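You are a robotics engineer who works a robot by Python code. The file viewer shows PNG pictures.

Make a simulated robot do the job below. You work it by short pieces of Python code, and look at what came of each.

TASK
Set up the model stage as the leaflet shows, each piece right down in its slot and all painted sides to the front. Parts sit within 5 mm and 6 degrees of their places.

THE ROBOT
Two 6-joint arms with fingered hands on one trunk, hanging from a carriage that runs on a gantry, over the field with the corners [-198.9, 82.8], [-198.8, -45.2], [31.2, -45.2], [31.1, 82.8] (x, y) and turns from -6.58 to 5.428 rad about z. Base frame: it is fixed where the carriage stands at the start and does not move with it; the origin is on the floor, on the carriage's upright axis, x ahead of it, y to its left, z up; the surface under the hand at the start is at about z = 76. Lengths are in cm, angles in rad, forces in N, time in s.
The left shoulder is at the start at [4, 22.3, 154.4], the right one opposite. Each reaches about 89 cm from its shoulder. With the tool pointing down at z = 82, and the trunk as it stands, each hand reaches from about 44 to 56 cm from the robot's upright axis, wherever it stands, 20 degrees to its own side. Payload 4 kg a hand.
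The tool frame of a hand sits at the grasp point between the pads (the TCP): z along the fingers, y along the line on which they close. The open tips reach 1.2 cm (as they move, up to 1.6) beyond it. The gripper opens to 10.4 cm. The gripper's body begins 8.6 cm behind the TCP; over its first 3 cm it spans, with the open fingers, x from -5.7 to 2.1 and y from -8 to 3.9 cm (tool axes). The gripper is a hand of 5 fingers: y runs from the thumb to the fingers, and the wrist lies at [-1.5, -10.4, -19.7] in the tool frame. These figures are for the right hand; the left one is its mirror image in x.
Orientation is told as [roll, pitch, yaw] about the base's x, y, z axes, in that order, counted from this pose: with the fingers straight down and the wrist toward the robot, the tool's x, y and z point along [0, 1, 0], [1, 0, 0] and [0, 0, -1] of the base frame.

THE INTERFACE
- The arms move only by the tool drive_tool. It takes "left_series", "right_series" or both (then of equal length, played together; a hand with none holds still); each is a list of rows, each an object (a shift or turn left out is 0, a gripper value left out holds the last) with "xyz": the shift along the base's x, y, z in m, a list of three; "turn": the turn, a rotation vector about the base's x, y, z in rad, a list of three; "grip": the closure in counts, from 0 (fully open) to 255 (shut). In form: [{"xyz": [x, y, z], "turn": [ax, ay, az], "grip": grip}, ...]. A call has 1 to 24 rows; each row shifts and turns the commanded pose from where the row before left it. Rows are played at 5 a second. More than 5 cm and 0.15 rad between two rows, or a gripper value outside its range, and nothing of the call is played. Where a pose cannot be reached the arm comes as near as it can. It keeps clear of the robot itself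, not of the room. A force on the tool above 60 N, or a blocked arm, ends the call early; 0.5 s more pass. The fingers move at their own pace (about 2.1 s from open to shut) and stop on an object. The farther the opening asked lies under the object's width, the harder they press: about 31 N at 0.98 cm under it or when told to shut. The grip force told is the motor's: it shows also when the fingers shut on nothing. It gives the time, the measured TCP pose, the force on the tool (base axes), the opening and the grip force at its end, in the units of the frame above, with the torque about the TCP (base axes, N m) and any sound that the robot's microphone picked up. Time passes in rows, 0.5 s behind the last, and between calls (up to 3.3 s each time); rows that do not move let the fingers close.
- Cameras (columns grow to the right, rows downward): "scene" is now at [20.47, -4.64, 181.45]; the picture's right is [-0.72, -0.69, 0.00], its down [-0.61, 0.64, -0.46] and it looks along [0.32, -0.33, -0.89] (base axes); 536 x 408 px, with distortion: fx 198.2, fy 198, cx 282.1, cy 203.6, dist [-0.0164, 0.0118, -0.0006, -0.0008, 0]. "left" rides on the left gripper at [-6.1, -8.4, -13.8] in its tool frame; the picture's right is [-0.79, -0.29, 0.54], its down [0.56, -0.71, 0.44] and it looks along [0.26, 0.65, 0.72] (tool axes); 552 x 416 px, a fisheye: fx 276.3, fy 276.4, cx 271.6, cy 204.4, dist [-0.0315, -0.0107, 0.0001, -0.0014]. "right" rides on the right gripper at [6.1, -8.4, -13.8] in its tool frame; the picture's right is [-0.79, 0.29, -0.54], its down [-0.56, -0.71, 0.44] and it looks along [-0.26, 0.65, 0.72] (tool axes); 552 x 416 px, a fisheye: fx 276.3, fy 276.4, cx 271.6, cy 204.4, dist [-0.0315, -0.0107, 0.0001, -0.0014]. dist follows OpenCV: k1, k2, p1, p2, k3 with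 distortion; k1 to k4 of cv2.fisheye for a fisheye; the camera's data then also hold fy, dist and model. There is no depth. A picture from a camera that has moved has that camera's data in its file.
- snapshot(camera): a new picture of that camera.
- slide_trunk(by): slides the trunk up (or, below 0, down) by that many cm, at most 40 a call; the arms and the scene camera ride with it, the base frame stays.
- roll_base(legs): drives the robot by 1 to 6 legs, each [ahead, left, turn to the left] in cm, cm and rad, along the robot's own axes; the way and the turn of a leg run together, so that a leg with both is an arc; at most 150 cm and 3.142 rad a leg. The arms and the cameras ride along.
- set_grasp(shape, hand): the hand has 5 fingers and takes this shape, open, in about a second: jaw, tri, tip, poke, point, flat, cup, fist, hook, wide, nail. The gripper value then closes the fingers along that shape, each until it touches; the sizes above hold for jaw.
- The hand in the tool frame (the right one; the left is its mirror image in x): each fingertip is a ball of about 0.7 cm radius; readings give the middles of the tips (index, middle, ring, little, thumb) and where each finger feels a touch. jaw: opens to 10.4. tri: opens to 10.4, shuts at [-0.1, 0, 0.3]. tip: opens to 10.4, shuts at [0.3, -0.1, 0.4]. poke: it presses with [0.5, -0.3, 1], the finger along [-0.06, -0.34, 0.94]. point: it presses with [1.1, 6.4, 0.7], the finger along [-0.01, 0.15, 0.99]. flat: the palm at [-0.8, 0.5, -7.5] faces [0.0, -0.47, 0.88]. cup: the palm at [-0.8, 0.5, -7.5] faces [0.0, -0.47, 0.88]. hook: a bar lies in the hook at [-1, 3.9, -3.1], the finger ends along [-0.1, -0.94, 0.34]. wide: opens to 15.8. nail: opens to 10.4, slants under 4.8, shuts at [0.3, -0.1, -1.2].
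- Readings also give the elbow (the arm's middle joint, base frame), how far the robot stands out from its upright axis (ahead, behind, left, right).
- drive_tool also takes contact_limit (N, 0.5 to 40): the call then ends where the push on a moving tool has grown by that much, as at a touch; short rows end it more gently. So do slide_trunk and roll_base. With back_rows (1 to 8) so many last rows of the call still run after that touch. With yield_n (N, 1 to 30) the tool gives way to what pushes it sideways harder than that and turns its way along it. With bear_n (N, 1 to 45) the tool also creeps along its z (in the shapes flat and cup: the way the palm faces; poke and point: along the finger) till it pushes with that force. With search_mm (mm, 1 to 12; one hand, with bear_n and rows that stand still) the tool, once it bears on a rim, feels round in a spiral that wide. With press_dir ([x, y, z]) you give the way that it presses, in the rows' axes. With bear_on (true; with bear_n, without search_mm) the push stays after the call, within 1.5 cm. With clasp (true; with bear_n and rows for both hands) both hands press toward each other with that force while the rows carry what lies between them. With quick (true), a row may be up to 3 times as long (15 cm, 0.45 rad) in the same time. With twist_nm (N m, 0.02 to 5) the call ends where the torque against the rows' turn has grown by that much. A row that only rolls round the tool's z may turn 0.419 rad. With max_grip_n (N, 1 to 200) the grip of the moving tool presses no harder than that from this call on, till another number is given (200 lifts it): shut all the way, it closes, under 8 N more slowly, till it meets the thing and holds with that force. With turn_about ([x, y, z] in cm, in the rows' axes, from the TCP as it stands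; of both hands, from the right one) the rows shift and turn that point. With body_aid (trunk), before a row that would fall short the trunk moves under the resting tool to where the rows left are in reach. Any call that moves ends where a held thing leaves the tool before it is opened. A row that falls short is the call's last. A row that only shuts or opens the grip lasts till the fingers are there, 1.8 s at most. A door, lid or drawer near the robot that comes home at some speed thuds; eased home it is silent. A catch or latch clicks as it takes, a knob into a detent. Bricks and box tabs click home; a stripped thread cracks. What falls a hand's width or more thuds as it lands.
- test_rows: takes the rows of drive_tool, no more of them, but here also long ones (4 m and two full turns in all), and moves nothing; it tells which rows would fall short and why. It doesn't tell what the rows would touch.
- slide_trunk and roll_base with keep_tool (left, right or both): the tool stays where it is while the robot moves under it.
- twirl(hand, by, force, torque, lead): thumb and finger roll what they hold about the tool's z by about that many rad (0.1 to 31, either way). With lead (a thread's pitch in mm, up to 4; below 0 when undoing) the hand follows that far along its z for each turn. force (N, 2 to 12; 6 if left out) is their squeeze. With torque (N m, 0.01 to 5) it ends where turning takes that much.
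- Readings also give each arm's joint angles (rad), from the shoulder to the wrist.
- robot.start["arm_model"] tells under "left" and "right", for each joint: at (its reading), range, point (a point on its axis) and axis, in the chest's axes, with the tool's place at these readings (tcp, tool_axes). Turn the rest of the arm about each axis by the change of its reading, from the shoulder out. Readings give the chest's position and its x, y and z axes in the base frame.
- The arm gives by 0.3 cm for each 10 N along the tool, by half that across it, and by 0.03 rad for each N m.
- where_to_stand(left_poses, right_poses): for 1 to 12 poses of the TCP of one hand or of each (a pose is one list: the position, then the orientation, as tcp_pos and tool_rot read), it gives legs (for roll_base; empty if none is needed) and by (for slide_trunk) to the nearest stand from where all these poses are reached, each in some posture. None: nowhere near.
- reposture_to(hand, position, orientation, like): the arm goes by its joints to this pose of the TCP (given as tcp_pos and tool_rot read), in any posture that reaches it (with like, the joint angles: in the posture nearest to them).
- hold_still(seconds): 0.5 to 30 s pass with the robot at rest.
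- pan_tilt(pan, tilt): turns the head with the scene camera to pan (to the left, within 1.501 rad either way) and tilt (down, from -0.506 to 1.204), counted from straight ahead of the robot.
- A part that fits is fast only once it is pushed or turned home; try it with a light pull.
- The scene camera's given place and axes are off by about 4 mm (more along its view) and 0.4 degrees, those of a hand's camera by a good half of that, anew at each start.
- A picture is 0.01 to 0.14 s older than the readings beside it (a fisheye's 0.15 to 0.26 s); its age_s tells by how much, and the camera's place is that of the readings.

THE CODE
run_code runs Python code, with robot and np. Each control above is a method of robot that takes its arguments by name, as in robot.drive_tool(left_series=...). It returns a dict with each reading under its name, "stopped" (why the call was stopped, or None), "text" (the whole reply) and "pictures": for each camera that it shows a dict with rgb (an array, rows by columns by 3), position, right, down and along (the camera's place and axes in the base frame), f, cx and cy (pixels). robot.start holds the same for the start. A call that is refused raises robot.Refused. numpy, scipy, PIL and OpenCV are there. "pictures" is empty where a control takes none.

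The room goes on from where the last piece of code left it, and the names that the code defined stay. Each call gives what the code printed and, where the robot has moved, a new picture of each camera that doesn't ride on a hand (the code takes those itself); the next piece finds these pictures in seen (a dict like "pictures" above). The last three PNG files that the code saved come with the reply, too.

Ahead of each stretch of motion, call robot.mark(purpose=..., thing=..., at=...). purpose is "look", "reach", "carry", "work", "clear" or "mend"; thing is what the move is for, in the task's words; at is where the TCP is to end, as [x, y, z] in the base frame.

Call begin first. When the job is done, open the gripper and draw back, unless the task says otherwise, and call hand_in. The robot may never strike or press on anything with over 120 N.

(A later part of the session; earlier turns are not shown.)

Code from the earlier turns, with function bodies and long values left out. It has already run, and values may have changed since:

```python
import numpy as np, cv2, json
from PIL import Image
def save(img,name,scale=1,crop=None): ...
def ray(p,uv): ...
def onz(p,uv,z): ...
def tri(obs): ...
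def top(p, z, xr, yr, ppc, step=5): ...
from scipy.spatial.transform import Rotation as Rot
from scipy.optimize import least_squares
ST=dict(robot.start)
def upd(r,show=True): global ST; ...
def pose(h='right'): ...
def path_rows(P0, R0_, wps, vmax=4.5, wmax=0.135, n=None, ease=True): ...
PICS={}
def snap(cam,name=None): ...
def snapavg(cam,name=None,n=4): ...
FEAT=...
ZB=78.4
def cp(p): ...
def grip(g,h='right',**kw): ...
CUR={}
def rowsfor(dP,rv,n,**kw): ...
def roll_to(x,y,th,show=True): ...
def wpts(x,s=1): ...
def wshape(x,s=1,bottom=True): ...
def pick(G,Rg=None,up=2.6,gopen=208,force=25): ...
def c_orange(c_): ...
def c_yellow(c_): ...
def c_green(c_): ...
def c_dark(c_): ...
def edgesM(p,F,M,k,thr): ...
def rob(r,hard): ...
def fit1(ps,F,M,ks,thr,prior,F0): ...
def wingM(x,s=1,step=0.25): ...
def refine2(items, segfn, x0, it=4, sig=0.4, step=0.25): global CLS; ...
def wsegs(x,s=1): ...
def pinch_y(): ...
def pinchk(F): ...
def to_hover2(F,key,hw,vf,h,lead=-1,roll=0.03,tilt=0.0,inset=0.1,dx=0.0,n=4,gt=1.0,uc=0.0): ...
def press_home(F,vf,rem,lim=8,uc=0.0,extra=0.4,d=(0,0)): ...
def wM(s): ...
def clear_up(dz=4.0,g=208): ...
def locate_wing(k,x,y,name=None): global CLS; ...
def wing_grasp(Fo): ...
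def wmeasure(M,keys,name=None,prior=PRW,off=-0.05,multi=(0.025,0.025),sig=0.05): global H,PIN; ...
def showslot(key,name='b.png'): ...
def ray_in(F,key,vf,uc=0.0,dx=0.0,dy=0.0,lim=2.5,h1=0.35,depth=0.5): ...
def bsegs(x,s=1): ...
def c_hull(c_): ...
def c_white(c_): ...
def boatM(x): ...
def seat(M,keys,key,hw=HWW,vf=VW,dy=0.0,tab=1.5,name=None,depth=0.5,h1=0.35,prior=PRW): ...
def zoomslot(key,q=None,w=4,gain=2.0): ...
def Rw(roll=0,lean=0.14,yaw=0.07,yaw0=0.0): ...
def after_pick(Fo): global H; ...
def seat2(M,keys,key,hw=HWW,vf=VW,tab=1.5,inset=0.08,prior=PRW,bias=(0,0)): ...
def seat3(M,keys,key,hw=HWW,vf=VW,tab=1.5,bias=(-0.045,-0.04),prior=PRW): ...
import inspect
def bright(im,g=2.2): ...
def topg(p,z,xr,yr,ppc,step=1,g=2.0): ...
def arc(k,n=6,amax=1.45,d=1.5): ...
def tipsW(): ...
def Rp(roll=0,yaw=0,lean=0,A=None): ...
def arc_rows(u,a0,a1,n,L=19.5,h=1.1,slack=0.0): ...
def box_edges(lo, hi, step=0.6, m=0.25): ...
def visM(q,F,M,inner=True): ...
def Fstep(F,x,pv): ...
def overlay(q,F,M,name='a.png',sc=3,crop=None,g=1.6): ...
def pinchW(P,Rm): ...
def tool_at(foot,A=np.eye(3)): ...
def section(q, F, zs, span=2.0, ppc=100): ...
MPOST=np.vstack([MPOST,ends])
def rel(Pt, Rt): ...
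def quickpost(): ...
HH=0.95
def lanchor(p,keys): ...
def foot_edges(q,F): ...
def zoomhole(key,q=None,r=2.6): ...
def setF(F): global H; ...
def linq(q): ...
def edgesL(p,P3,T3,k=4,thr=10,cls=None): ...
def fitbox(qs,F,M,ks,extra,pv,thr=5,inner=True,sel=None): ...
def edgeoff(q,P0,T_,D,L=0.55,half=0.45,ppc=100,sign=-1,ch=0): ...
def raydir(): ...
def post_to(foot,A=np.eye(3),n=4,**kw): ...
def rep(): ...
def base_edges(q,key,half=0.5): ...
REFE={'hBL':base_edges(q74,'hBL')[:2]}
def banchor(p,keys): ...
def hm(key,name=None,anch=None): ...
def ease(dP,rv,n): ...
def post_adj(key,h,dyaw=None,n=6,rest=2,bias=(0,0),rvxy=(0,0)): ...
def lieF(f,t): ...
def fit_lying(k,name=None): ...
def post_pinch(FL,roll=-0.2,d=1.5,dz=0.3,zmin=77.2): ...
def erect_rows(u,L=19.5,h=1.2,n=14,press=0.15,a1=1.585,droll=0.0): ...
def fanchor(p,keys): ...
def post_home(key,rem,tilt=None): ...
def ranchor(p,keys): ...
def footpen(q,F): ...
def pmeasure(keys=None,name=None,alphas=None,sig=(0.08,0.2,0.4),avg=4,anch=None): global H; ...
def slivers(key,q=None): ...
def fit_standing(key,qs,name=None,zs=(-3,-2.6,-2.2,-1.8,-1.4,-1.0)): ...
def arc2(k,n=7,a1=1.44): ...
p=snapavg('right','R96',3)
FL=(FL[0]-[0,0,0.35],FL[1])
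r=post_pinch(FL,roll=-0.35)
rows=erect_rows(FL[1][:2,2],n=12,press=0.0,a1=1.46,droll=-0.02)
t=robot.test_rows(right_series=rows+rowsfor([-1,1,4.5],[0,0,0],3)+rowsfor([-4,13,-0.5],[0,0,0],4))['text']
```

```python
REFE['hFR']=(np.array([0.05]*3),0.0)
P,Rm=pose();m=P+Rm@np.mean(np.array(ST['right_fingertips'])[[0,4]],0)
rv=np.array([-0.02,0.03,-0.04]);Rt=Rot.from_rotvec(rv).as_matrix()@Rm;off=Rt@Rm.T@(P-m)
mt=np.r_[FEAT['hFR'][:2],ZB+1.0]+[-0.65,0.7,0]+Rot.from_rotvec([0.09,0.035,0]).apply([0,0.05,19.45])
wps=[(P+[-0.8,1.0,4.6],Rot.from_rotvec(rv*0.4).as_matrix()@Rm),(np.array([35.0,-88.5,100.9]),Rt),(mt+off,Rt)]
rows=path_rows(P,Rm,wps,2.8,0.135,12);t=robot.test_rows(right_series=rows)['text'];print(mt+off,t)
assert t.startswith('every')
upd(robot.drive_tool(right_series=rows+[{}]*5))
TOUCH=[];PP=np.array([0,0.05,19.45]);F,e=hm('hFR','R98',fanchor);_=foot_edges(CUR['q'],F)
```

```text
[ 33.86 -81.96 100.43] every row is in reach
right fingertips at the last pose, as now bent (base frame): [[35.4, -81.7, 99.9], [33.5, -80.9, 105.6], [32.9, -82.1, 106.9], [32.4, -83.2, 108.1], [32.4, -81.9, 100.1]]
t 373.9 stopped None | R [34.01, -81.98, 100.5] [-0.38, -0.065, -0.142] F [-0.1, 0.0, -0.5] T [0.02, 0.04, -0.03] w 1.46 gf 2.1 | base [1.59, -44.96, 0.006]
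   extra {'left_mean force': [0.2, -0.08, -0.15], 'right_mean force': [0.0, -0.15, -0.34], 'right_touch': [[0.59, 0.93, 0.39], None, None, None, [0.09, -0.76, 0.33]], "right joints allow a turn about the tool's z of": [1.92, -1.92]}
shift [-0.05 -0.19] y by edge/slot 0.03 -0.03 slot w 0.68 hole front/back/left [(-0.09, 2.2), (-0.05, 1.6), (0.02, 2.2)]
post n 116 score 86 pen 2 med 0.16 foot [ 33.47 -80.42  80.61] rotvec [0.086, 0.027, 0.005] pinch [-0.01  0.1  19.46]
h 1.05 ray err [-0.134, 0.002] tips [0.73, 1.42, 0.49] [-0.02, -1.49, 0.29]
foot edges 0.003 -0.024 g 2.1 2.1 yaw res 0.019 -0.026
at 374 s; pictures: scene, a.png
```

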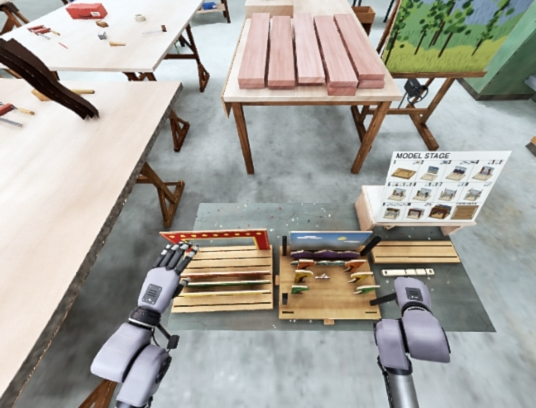

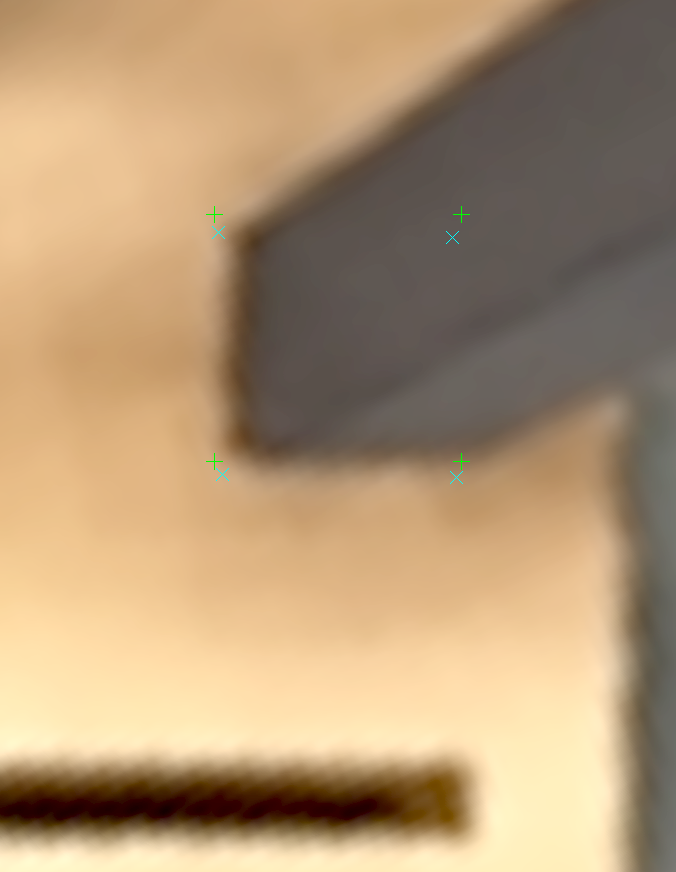

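```python
robot.mark(purpose='work',thing='fourth black post into the front right hole',at=[34,-81,97.3])
d=raydir();print(d)
rows=ease(np.array([0.11,0.08,0])-d*0.55,[0,0,0],5)+rowsfor(-d*0.72,[0,0,0],5)+rowsfor([0,0,-0.25],[0,0,0],2)
r=upd(robot.drive_tool(right_series=rows,contact_limit=1.5))
F,e=hm('hFR','R99',fanchor)
```

```text
[-0.24  0.34  1.  ]
t 377.0 stopped stopped in row 12 (right hand): the force on the tool changed by as much as was asked; the commanded pose now lies on the row's line, as far along as the tool got | R [34.36, -82.37, 99.06] [-0.38, -0.067, -0.142] F [0.5, -0.6, 0.6] T [-0.01, -0.01, -0.02] w 1.47 gf 2.3 | base [1.59, -44.96, 0.006]
   extra {'right_touch': [[0.69, 0.88, 0.45], None, None, None, [0.12, -0.81, 0.28]], "right joints allow a turn about the tool's z of": [1.92, -1.92], 'stopped in row 12 (right hand)': "the force on the tool changed by as much as was asked; the commanded pose now lies on the row's line, as far along as the tool got"}
shift [-0.08 -0.08] y by edge/slot 0.02 -0.03 slot w 0.67 hole front/back/left [(-0.01, 1.3), (-0.05, 0.0), (-0.0, -0.0)]
post n 117 score 79 pen 20 med 0.16 foot [ 33.88 -80.1   79.25] rotvec [0.116, 0.024, 0.022] pinch [-0.06  0.08 19.44]
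h -0.32 ray err [-0.054, 0.785] tips [0.73, 1.42, 0.49] [-0.02, -1.49, 0.29]
at 377 s; pictures: scene, a.png
```

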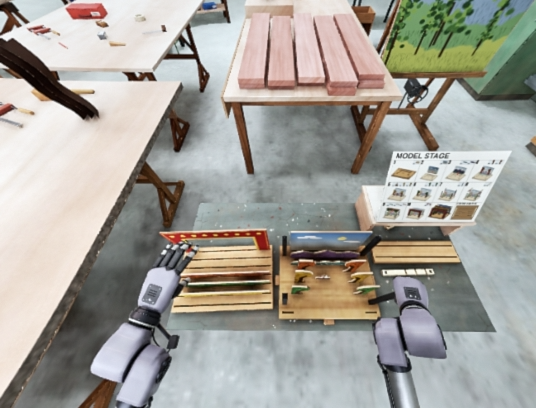

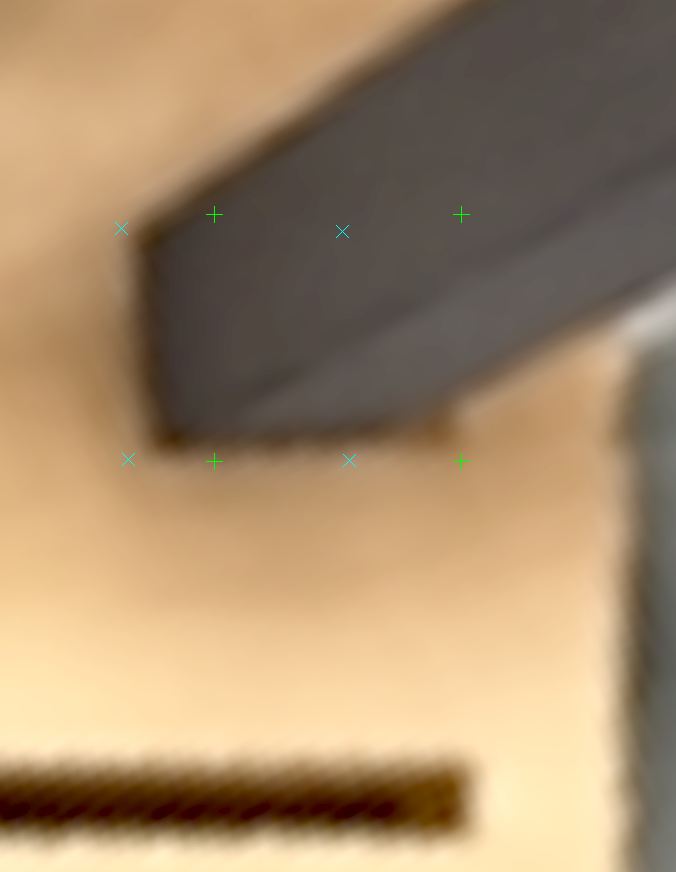

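```python
upd(robot.drive_tool(right_series=ease([0,-0.45,0.16],[0,0,-0.01],6)+[{}]*2))
F,e=hm('hFR','R100',fanchor)
```

```text
t 378.7 stopped None | R [34.24, -82.8, 99.1] [-0.382, -0.067, -0.15] F [-0.2, 0.7, 0.2] T [0.01, 0.0, 0.0] w 1.47 gf 1.9 | base [1.59, -44.96, 0.006]
   extra {'left_mean force': [-0.03, -0.04, 0.23], 'right_mean force': [-0.52, 0.2, -0.12], 'right_touch': [[0.58, 0.95, 0.44], None, None, None, [0.17, -0.81, 0.27]], "right joints allow a turn about the tool's z of": [1.92, -1.92]}
shift [-0.04 -0.13] y by edge/slot 0.01 -0.02 slot w 0.68 hole front/back/left [(-0.03, 2.3), (-0.01, 1.9), (0.03, 2.0)]
post n 106 score 75 pen 20 med 0.13 foot [ 33.76 -81.12  79.24] rotvec [0.089, 0.023, 0.009] pinch [ 0.02  0.09 19.45]
h -0.33 ray err [-0.178, -0.23] tips [0.73, 1.42, 0.49] [-0.02, -1.49, 0.29]
at 379 s; pictures: scene, a.png
```

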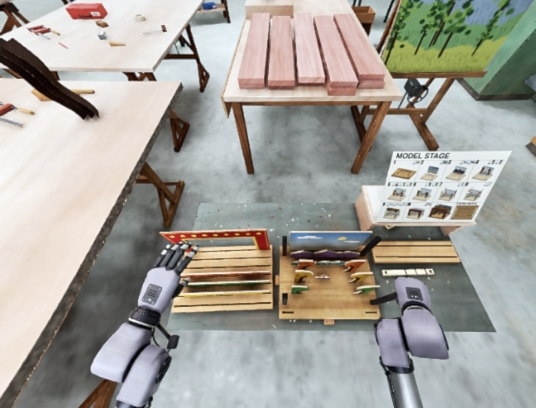

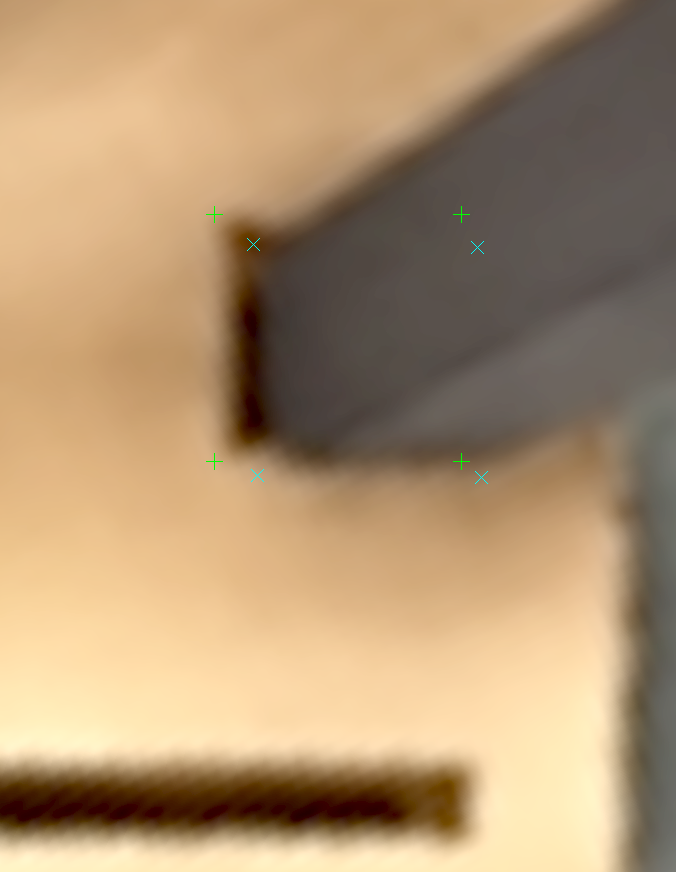

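```python
c=(225,220,310,300)
save(bright(np.hstack([PICS[k]['rgb'][c[1]:c[3],c[0]:c[2]] for k in('R98','R100')]),3),'b.png',6)
slivers('hFR')
for sg in (0.6,):
    F=pmeasure(['hFR'],None,sig=(0.1,0.15,sg),anch=fanchor,avg=5)
```

```text
s    [-0.28, -0.23, -0.18, -0.13, -0.08, -0.03, 0.02, 0.07, 0.12, 0.18, 0.22, 0.28, 0.32, 0.38, 0.42, 0.48, 0.52, 0.57]
left R [128, 128, 127, 125, 118, 106, 88, 66, 44, 26, 14, 10, 12, 15, 18, 20, 22, 23] B [49, 50, 52, 52, 51, 45, 34, 20, 8, 1, 0, 0, 1, 5, 9, 12, 14, 16]
front R [116, 109, 99, 84, 68, 52, 41, 35, 31, 29, 27, 26, 25, 25, 25, 25, 26, 26] B [49, 48, 45, 38, 29, 22, 17, 16, 17, 17, 18, 17, 17, 18, 18, 18, 19, 19]
shift [-0.04 -0.13] y by edge/slot 0.01 -0.02 slot w 0.68 hole front/back/left [(-0.03, 2.2), (-0.01, 1.9), (0.03, 1.9)]
post n 120 score 78 pen 29 med 0.13 foot [ 33.86 -81.19  78.1 ] rotvec [0.078, 0.015, -0.0] pinch [ 0.07  0.04 20.58]
at 379 s; pictures: b.png
```

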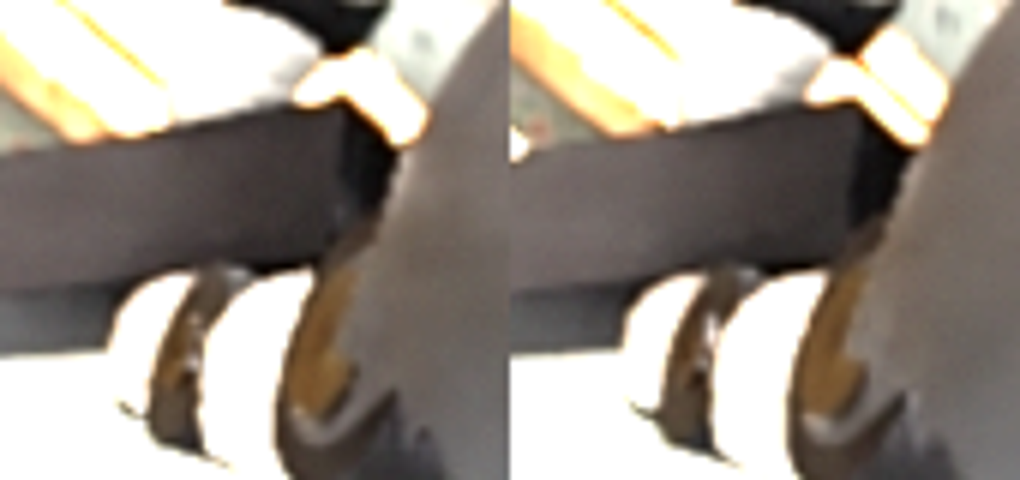

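```python
PP=np.array([0,0.05,19.0]);d=np.array([-0.24,0.34,1])
upd(robot.drive_tool(right_series=rowsfor(d*0.12,[0,0,0],1)+ease([0.14,0.36,0],[0,0,0],6)+[{}]*2))
F,e=hm('hFR','R101',fanchor);slivers('hFR')
```

```text
t 380.6 stopped None | R [34.48, -82.39, 99.43] [-0.382, -0.067, -0.15] F [0.6, -0.3, 0.0] T [-0.03, 0.02, 0.03] w 1.47 gf 2.9 | base [1.59, -44.96, 0.006]
   extra {'left_mean force': [-0.01, 0.45, -0.42], 'right_mean force': [0.21, -0.21, -0.48], 'right_touch': [[0.53, 0.88, 0.35], None, None, None, [0.06, -0.73, 0.36]], "right joints allow a turn about the tool's z of": [1.92, -1.92]}
shift [-0.06 -0.03] y by edge/slot 0.01 -0.01 slot w 0.68 hole front/back/left [(0.02, 1.1), (-0.33, 0.4), (-0.3, 0.8)]
post n 116 score 78 pen 14 med 0.16 foot [ 33.73 -80.22  80.09] rotvec [0.106, 0.022, 0.093] pinch [ 0.21 -0.06 18.98]
h 0.52 ray err [-0.003, 0.385] tips [0.73, 1.42, 0.49] [-0.02, -1.49, 0.29]
s    [-0.28, -0.23, -0.18, -0.13, -0.08, -0.03, 0.02, 0.07, 0.12, 0.18, 0.22, 0.28, 0.32, 0.38, 0.42, 0.48, 0.52, 0.57]
left R [60, 47, 36, 28, 25, 24, 24, 24, 25, 26, 27, 28, 28, 29, 30, 31, 32, 33] B [22, 16, 11, 9, 9, 11, 14, 15, 16, 17, 18, 19, 20, 21, 22, 22, 23, 24]
front R [120, 117, 114, 110, 103, 94, 80, 65, 51, 41, 36, 36, 36, 36, 36, 36, 36, 35] B [47, 46, 46, 46, 44, 41, 35, 27, 20, 17, 19, 22, 25, 26, 27, 27, 27, 27]
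at 381 s; pictures: scene, a.png
```

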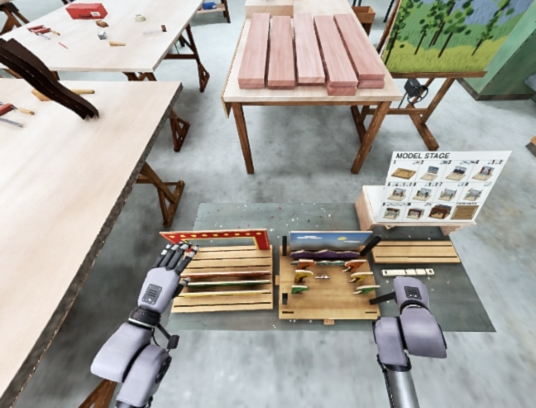

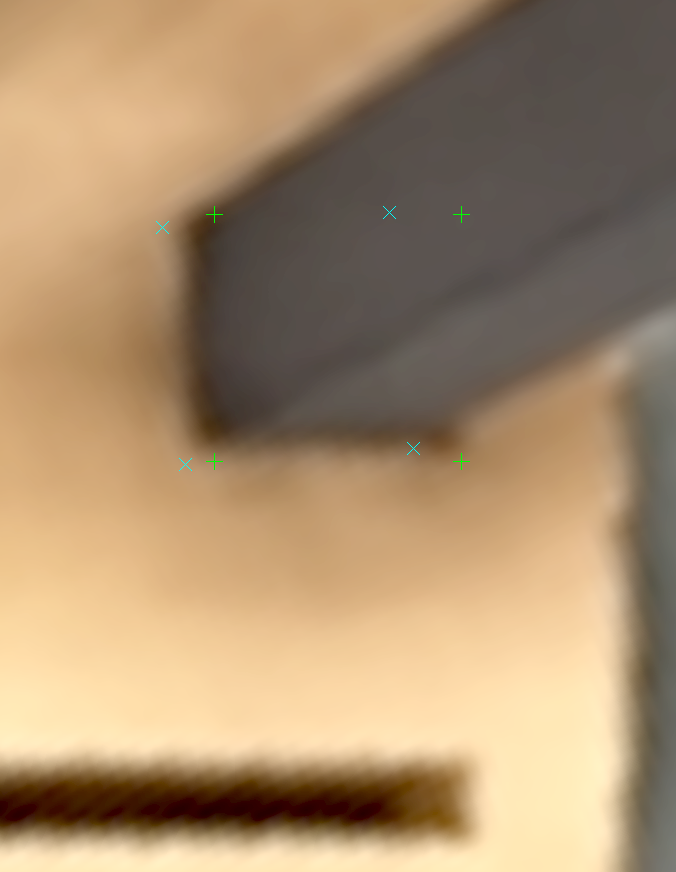

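```python
def leftedge(key):
    q=dict(CUR['q']);q['rgb']=snapavg('right',None,2)['rgb'];x,y=FEAT[key][:2]
    a=[edgeoff(q,[x+s_,y+HH,ZB],[1,0,0],[0,-1,0],0.25,0.9)[0] for s_ in(-0.45,0.45)];b_=edgeoff(q,[x-HH,y+0.4,ZB],[0,1,0],[1,0,0],0.3,0.5)[0]
    return np.round(a,2).tolist(),round(float(b_),2)
print(leftedge('hFR'))
for i in range(3):
    upd(robot.hold_still(seconds=0.5),False);print(ST['t'],leftedge('hFR'),ST['right_mean force'],ST['right_touch'][1])
```

```text
([-0.28, -0.32], 0.02)
381.1 ([-0.41, -0.46], -0.01) [-0.25, 0.1, -0.69] None
381.6 ([-0.33, -0.41], 0.01) [0.03, 0.15, -0.39] None
382.1 ([-0.28, -0.31], 0.02) [-0.33, -0.13, -0.86] None
at 382 s; pictures: scene
```

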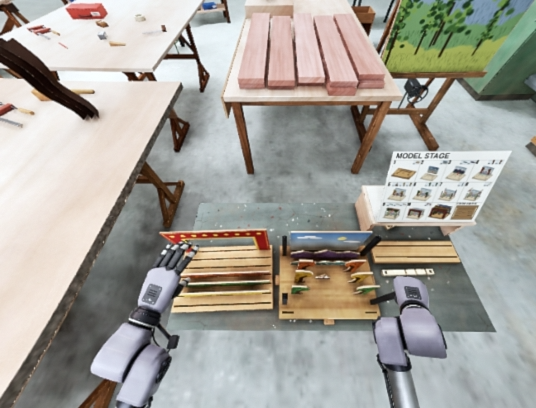

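```python
F=CUR['F'];rv=np.array([0,0,-0.035]);dP=F[0]+Rot.from_rotvec(rv).apply(CUR['P']-F[0])-CUR['P']+[-0.04,-0.32,0]-d*0.05
upd(robot.drive_tool(right_series=ease(dP,rv,8)+[{}]*2))
F,e=hm('hFR','R102',fanchor);slivers('hFR');print(leftedge('hFR'))
```

```text
t 384.2 stopped None | R [34.38, -82.72, 99.29] [-0.382, -0.067, -0.186] F [-0.5, -0.7, -0.9] T [-0.02, 0.01, 0.0] w 1.47 gf 2.3 | base [1.59, -44.96, 0.006]
   extra {'left_mean force': [0.22, 0.6, -0.22], 'right_mean force': [-0.36, 0.03, -0.67], 'right_touch': [[0.65, 1.02, 0.41], None, None, None, [0.07, -0.81, 0.3]], "right joints allow a turn about the tool's z of": [1.92, -1.92]}
shift [-0.04 -0.13] y by edge/slot 0.03 -0.03 slot w 0.68 hole front/back/left [(0.03, 2.3), (-0.09, 1.5), (0.04, 1.8)]
post n 118 score 80 pen 27 med 0.15 foot [ 33.7  -80.66  79.93] rotvec [0.103, 0.026, 0.059] pinch [ 0.13 -0.08 19.  ]
h 0.36 ray err [-0.077, 0.001] tips [0.73, 1.42, 0.49] [-0.02, -1.49, 0.29]
s    [-0.28, -0.23, -0.18, -0.13, -0.08, -0.03, 0.02, 0.07, 0.12, 0.18, 0.22, 0.28, 0.32, 0.38, 0.42, 0.48, 0.52, 0.57]
left R [126, 125, 122, 119, 114, 103, 88, 68, 48, 31, 20, 15, 16, 17, 19, 19, 20, 20] B [48, 48, 48, 48, 47, 42, 34, 22, 10, 2, 0, 0, 3, 6, 9, 11, 12, 12]
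front R [121, 117, 114, 110, 105, 97, 84, 68, 52, 39, 30, 26, 25, 24, 24, 22, 22, 22] B [47, 46, 45, 45, 46, 43, 38, 29, 21, 15, 12, 12, 14, 15, 15, 15, 14, 14]
([0.03, 0.05], 0.05)
at 384 s; pictures: scene, a.png
```

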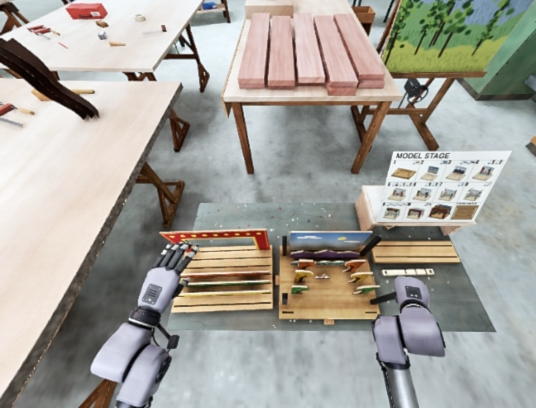

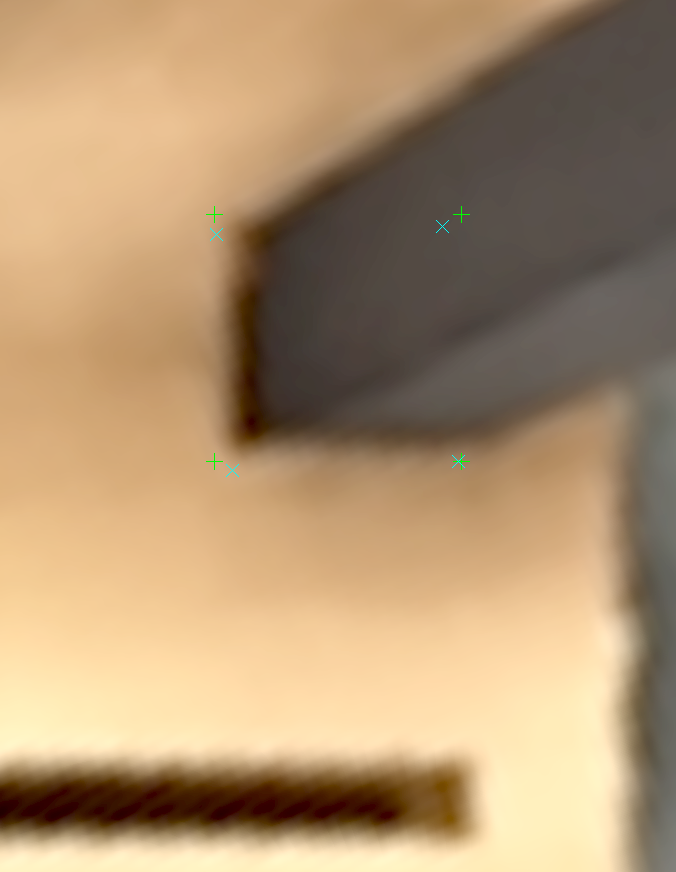

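```python
def perp(key,q=None):
    # mid line of the post's outline, 2.2 cm along its picture from the hole, as a shift in y
    q=q or dict(CUR['q']);q['rgb']=snapavg('right',None,2)['rgb'];F=CUR['F'];A=F[1];o=[]
    for z in(2.0,):
        a=edgeoff(q,F[0]+A@[0.9,0.9,z],A[:,2],-A[:,0],0.8,0.4)[0];b_=edgeoff(q,F[0]+A@[-0.9,-0.9,0.9],A[:,2],A[:,0],0.6,0.4)[0];o.append((round(float(-a),3),round(float(b_),3)))
    return o
print(perp('hFR'))
for i in range(3):
    upd(robot.hold_still(seconds=0.5),False);print(ST['t'],perp('hFR'))
slivers('hFR',dict(CUR['q'],rgb=snapavg('right')['rgb']))
```

```text
[(-0.008, -0.018)]
384.7 [(0.014, 0.01)]
385.2 [(0.017, 0.022)]
385.7 [(0.038, 0.028)]
s    [-0.28, -0.23, -0.18, -0.13, -0.08, -0.03, 0.02, 0.07, 0.12, 0.18, 0.22, 0.28, 0.32, 0.38, 0.42, 0.48, 0.52, 0.57]
left R [125, 122, 119, 116, 110, 100, 86, 68, 49, 34, 24, 21, 20, 21, 21, 22, 22, 23] B [46, 46, 46, 46, 44, 40, 33, 23, 12, 5, 2, 4, 8, 11, 13, 14, 15, 15]
front R [126, 122, 118, 114, 108, 100, 86, 70, 54, 41, 33, 29, 28, 27, 26, 25, 24, 24] B [49, 48, 48, 48, 47, 45, 39, 30, 22, 16, 14, 14, 16, 17, 17, 17, 16, 17]
at 386 s; pictures: scene
```

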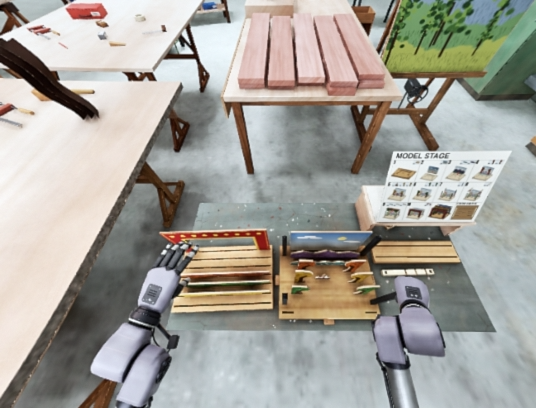

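```python
rows=ease([-0.03,0.14,0],[0,0,0],5)+rowsfor(-d*0.55,[0,0,0],6)+rowsfor([0,0,-0.25],[0,0,0],2)
r=upd(robot.drive_tool(right_series=rows,contact_limit=1.5))
F,e=hm('hFR','R103',fanchor)
```

```text
t 388.6 stopped None | R [34.33, -82.75, 98.5] [-0.382, -0.067, -0.186] F [-0.5, -0.2, 0.0] T [0.0, 0.02, 0.02] w 1.47 gf 2.5 | base [1.59, -44.96, 0.006]
   extra {'right_touch': [[0.62, 0.92, 0.48], None, None, None, [0.07, -0.85, 0.31]], "right joints allow a turn about the tool's z of": [1.92, -1.92]}
shift [-0.1  -0.45] y by edge/slot 0.06 -0.03 slot w 0.68 hole front/back/left [(-0.02, 2.3), (-0.09, 1.3), (0.03, 1.8)]
post n 116 score 89 pen 25 med 0.13 foot [ 33.87 -80.86  79.16] rotvec [0.105, 0.02, 0.043] pinch [-0.04 -0.18 18.98]
h -0.41 ray err [-0.075, 0.062] tips [0.73, 1.42, 0.49] [-0.02, -1.49, 0.29]
at 389 s; pictures: scene, a.png
```

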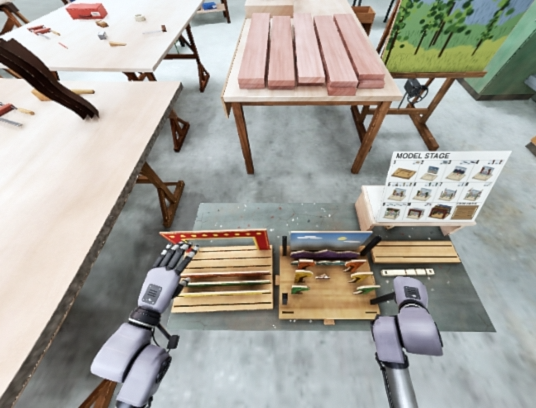

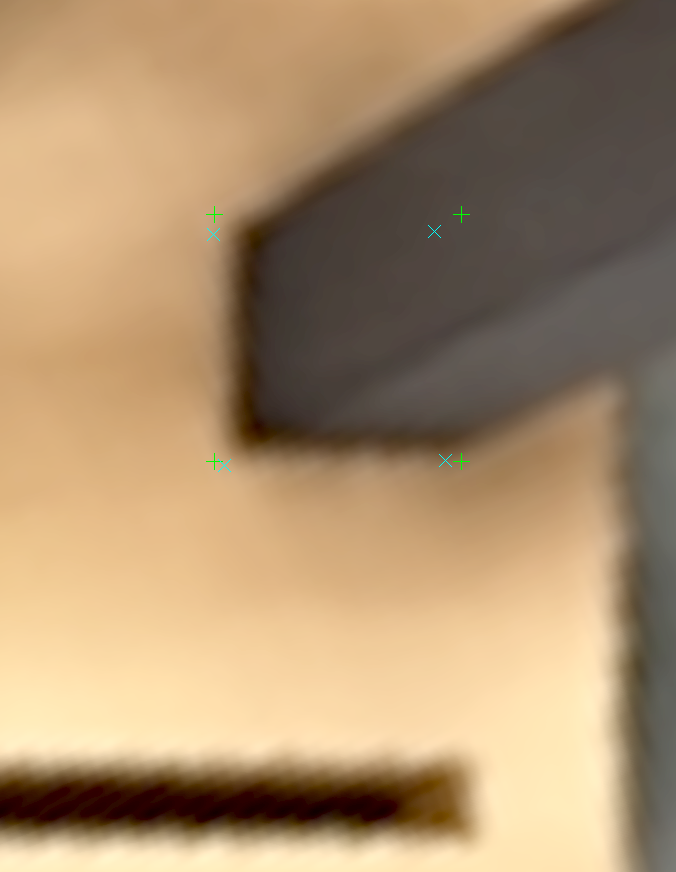

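```python
z0=pose()[0][2]
post_home('hFR',1.55,tilt=(0.1,0.02))
print('went down',z0-pose()[0][2])
p=snap('right','R104');save(p['rgb'],'a.png',2)
```

```text
t 391.2 stopped None | R [34.18, -80.92, 96.71] [-0.482, -0.101, -0.186] F [-0.4, 0.3, 1.4] T [-0.02, 0.0, 0.05] w 1.46 gf 2.0 | base [1.59, -44.96, 0.006]
   extra {'right_touch': [[0.55, 0.9, 0.4], [-1.08, 0.79, -2.63], None, None, [0.15, -0.81, 0.28]], "right joints allow a turn about the tool's z of": [0.524, -1.745]}
went down 1.7900000000000063
at 391 s; pictures: scene, a.png
```

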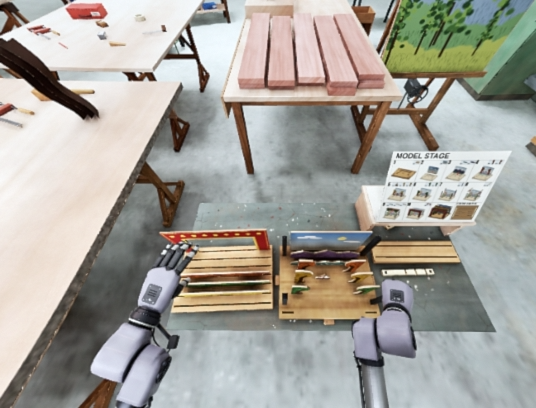

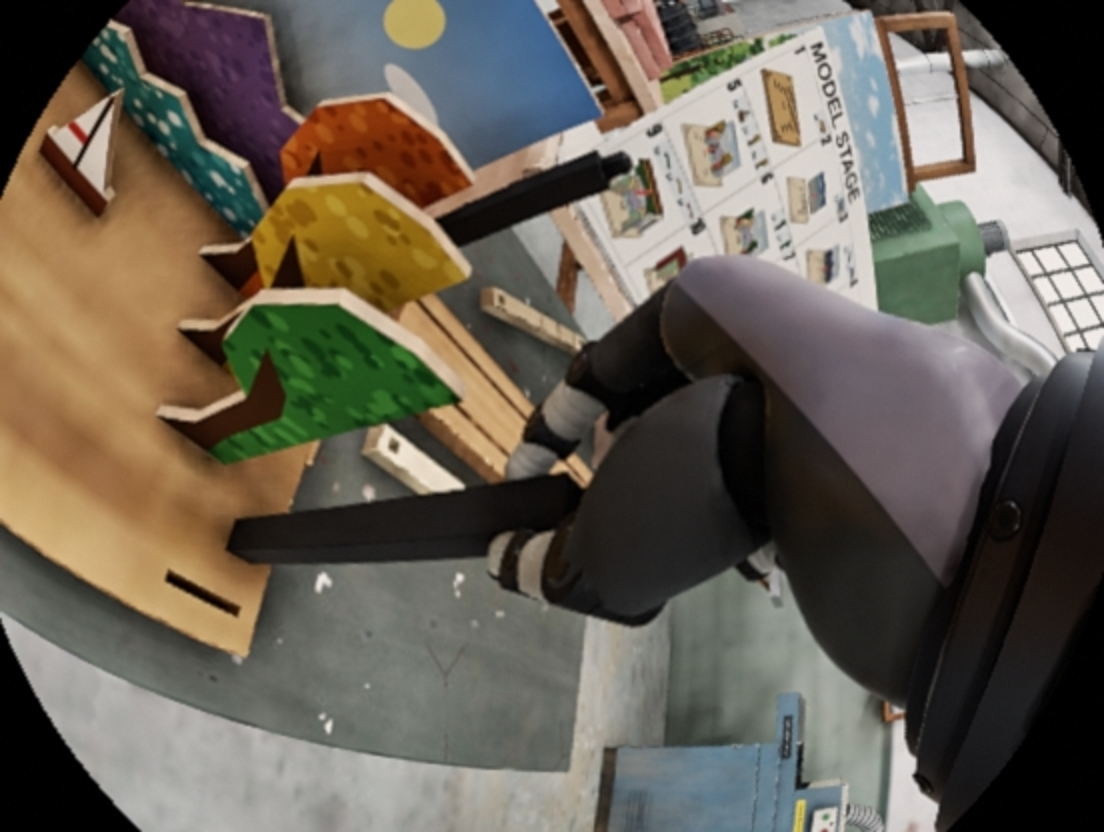

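```python
ims=[]
for k,z in(('R84',78.2),('R96',78.2),('R76',78.2),('R93',78.2)):
    ims.append(top(cp(k),z,(42,50),(-114,-86),38,1))
Image.fromarray(np.vstack(ims)).save('a.png')
save(PICS['R85']['rgb'][30:190,150:330],'b.png',6);save(PICS['R66']['rgb'][0:150,230:440],'c.png',5)
for k in('R84','R96','R76','R93','R85','R66'): print(k,cp(k)['position'])
```

```text
R84 [  27.52 -100.49   91.94]
R96 [  31.89 -103.47   90.87]
R76 [ 44.07 -70.84 112.49]
R93 [ 46.71 -68.87 111.45]
R85 [ 27.35 -81.71 106.65]
R66 [  18.6  -101.45   92.07]
at 391 s; pictures: a.png, b.png, c.png
```

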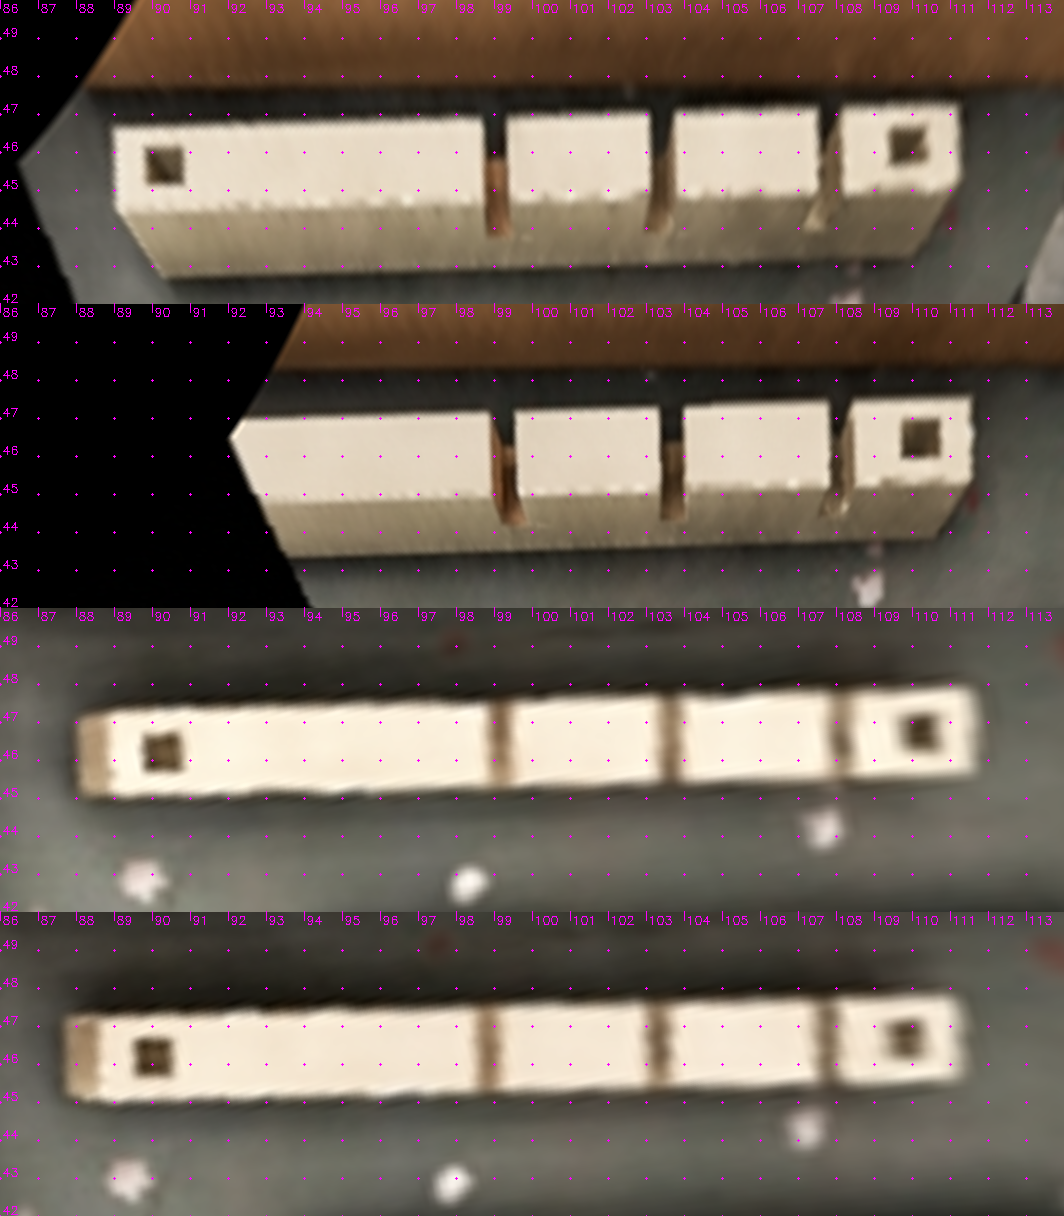

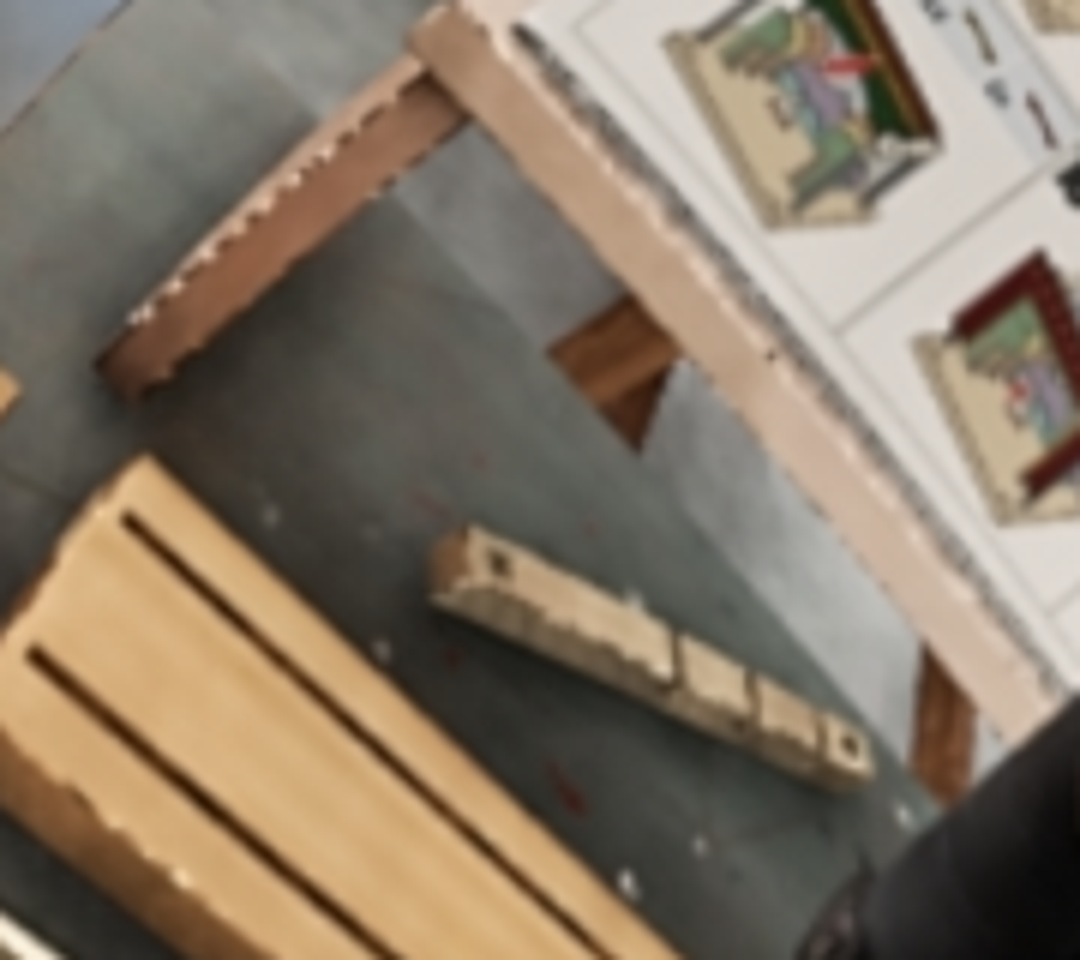

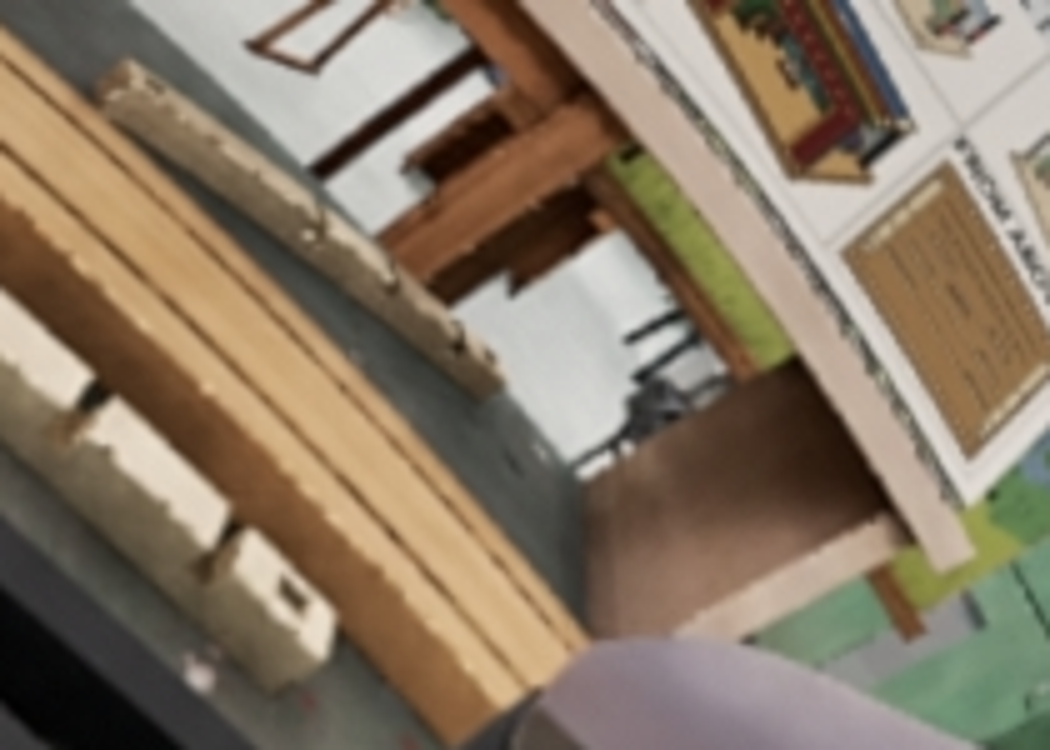

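```python
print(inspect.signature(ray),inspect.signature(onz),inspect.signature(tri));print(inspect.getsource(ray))
def cpx(X,Y,o,s): return np.array([o[0]+(X+.5)/s-.5,o[1]+(Y+.5)/s-.5])
q85,q66=cp('R85'),cp('R66')
def line2(obs):
    def f(v):
        out=[]
        for q,uv in obs:
            d=np.array(ray(q,uv)).ravel();d=d/np.linalg.norm(d);P0=np.array([v[0],-105,v[1]]);D=np.array([v[2],1,0]);n=np.cross(D,d);out.append((P0-q['position'])@n/np.linalg.norm(n))
        return np.array(out)
    r=least_squares(f,[64,88,0]);return r.x.round(3),r.fun.round(2)
o1,o2=((150,30),6),((230,0),5)
print('under',line2([(q85,cpx(470,118,*o1)),(q85,cpx(680,350,*o1)),(q85,cpx(1008,740,*o1)),(q66,cpx(615,130,*o2)),(q66,cpx(795,358,*o2)),(q66,cpx(930,568,*o2))]))
print('top',line2([(q85,cpx(455,8,*o1)),(q85,cpx(740,328,*o1)),(q85,cpx(1062,692,*o1)),(q66,cpx(975,550,*o2)),(q66,cpx(810,300,*o2)),(q66,cpx(640,75,*o2))]))
print('panel foot',onz(q85,cpx(100,365,*o1),76.35),onz(q85,cpx(135,398,*o1),76.35),'rack corner',onz(q85,cpx(148,455,*o1),78.35))
print('holes',onz(q85,cpx(500,563,*o1),77.95),onz(q85,cpx(850,745,*o1),77.95))
Image.fromarray(np.vstack([top(cp(k),77.95,(58,84),(-122,-84),24,2) for k in('R97','R85')])).save('a.png')
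Image.fromarray(np.vstack([top(cp(k),77.95,(58,76),(-112,-84),34,1) for k in('R93','R60')])).save('b.png')
```

```text
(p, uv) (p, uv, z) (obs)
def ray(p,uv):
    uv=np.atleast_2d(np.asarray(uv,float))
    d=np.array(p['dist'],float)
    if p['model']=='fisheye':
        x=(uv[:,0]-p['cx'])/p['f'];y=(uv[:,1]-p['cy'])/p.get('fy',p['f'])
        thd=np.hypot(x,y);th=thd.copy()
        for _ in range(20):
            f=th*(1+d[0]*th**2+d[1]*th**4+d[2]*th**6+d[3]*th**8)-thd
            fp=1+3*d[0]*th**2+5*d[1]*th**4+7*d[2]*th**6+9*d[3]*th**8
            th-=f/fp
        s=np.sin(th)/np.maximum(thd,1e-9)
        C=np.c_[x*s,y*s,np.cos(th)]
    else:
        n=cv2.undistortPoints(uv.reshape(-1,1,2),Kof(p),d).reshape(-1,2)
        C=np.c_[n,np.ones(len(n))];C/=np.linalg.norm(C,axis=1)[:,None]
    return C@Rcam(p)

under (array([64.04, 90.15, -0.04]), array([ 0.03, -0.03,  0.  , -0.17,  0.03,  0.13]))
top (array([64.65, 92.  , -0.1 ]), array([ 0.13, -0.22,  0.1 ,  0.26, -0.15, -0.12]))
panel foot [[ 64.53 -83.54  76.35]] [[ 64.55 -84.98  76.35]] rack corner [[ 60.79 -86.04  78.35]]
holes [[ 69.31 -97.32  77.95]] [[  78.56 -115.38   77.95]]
at 391 s; pictures: a.png, b.png
```

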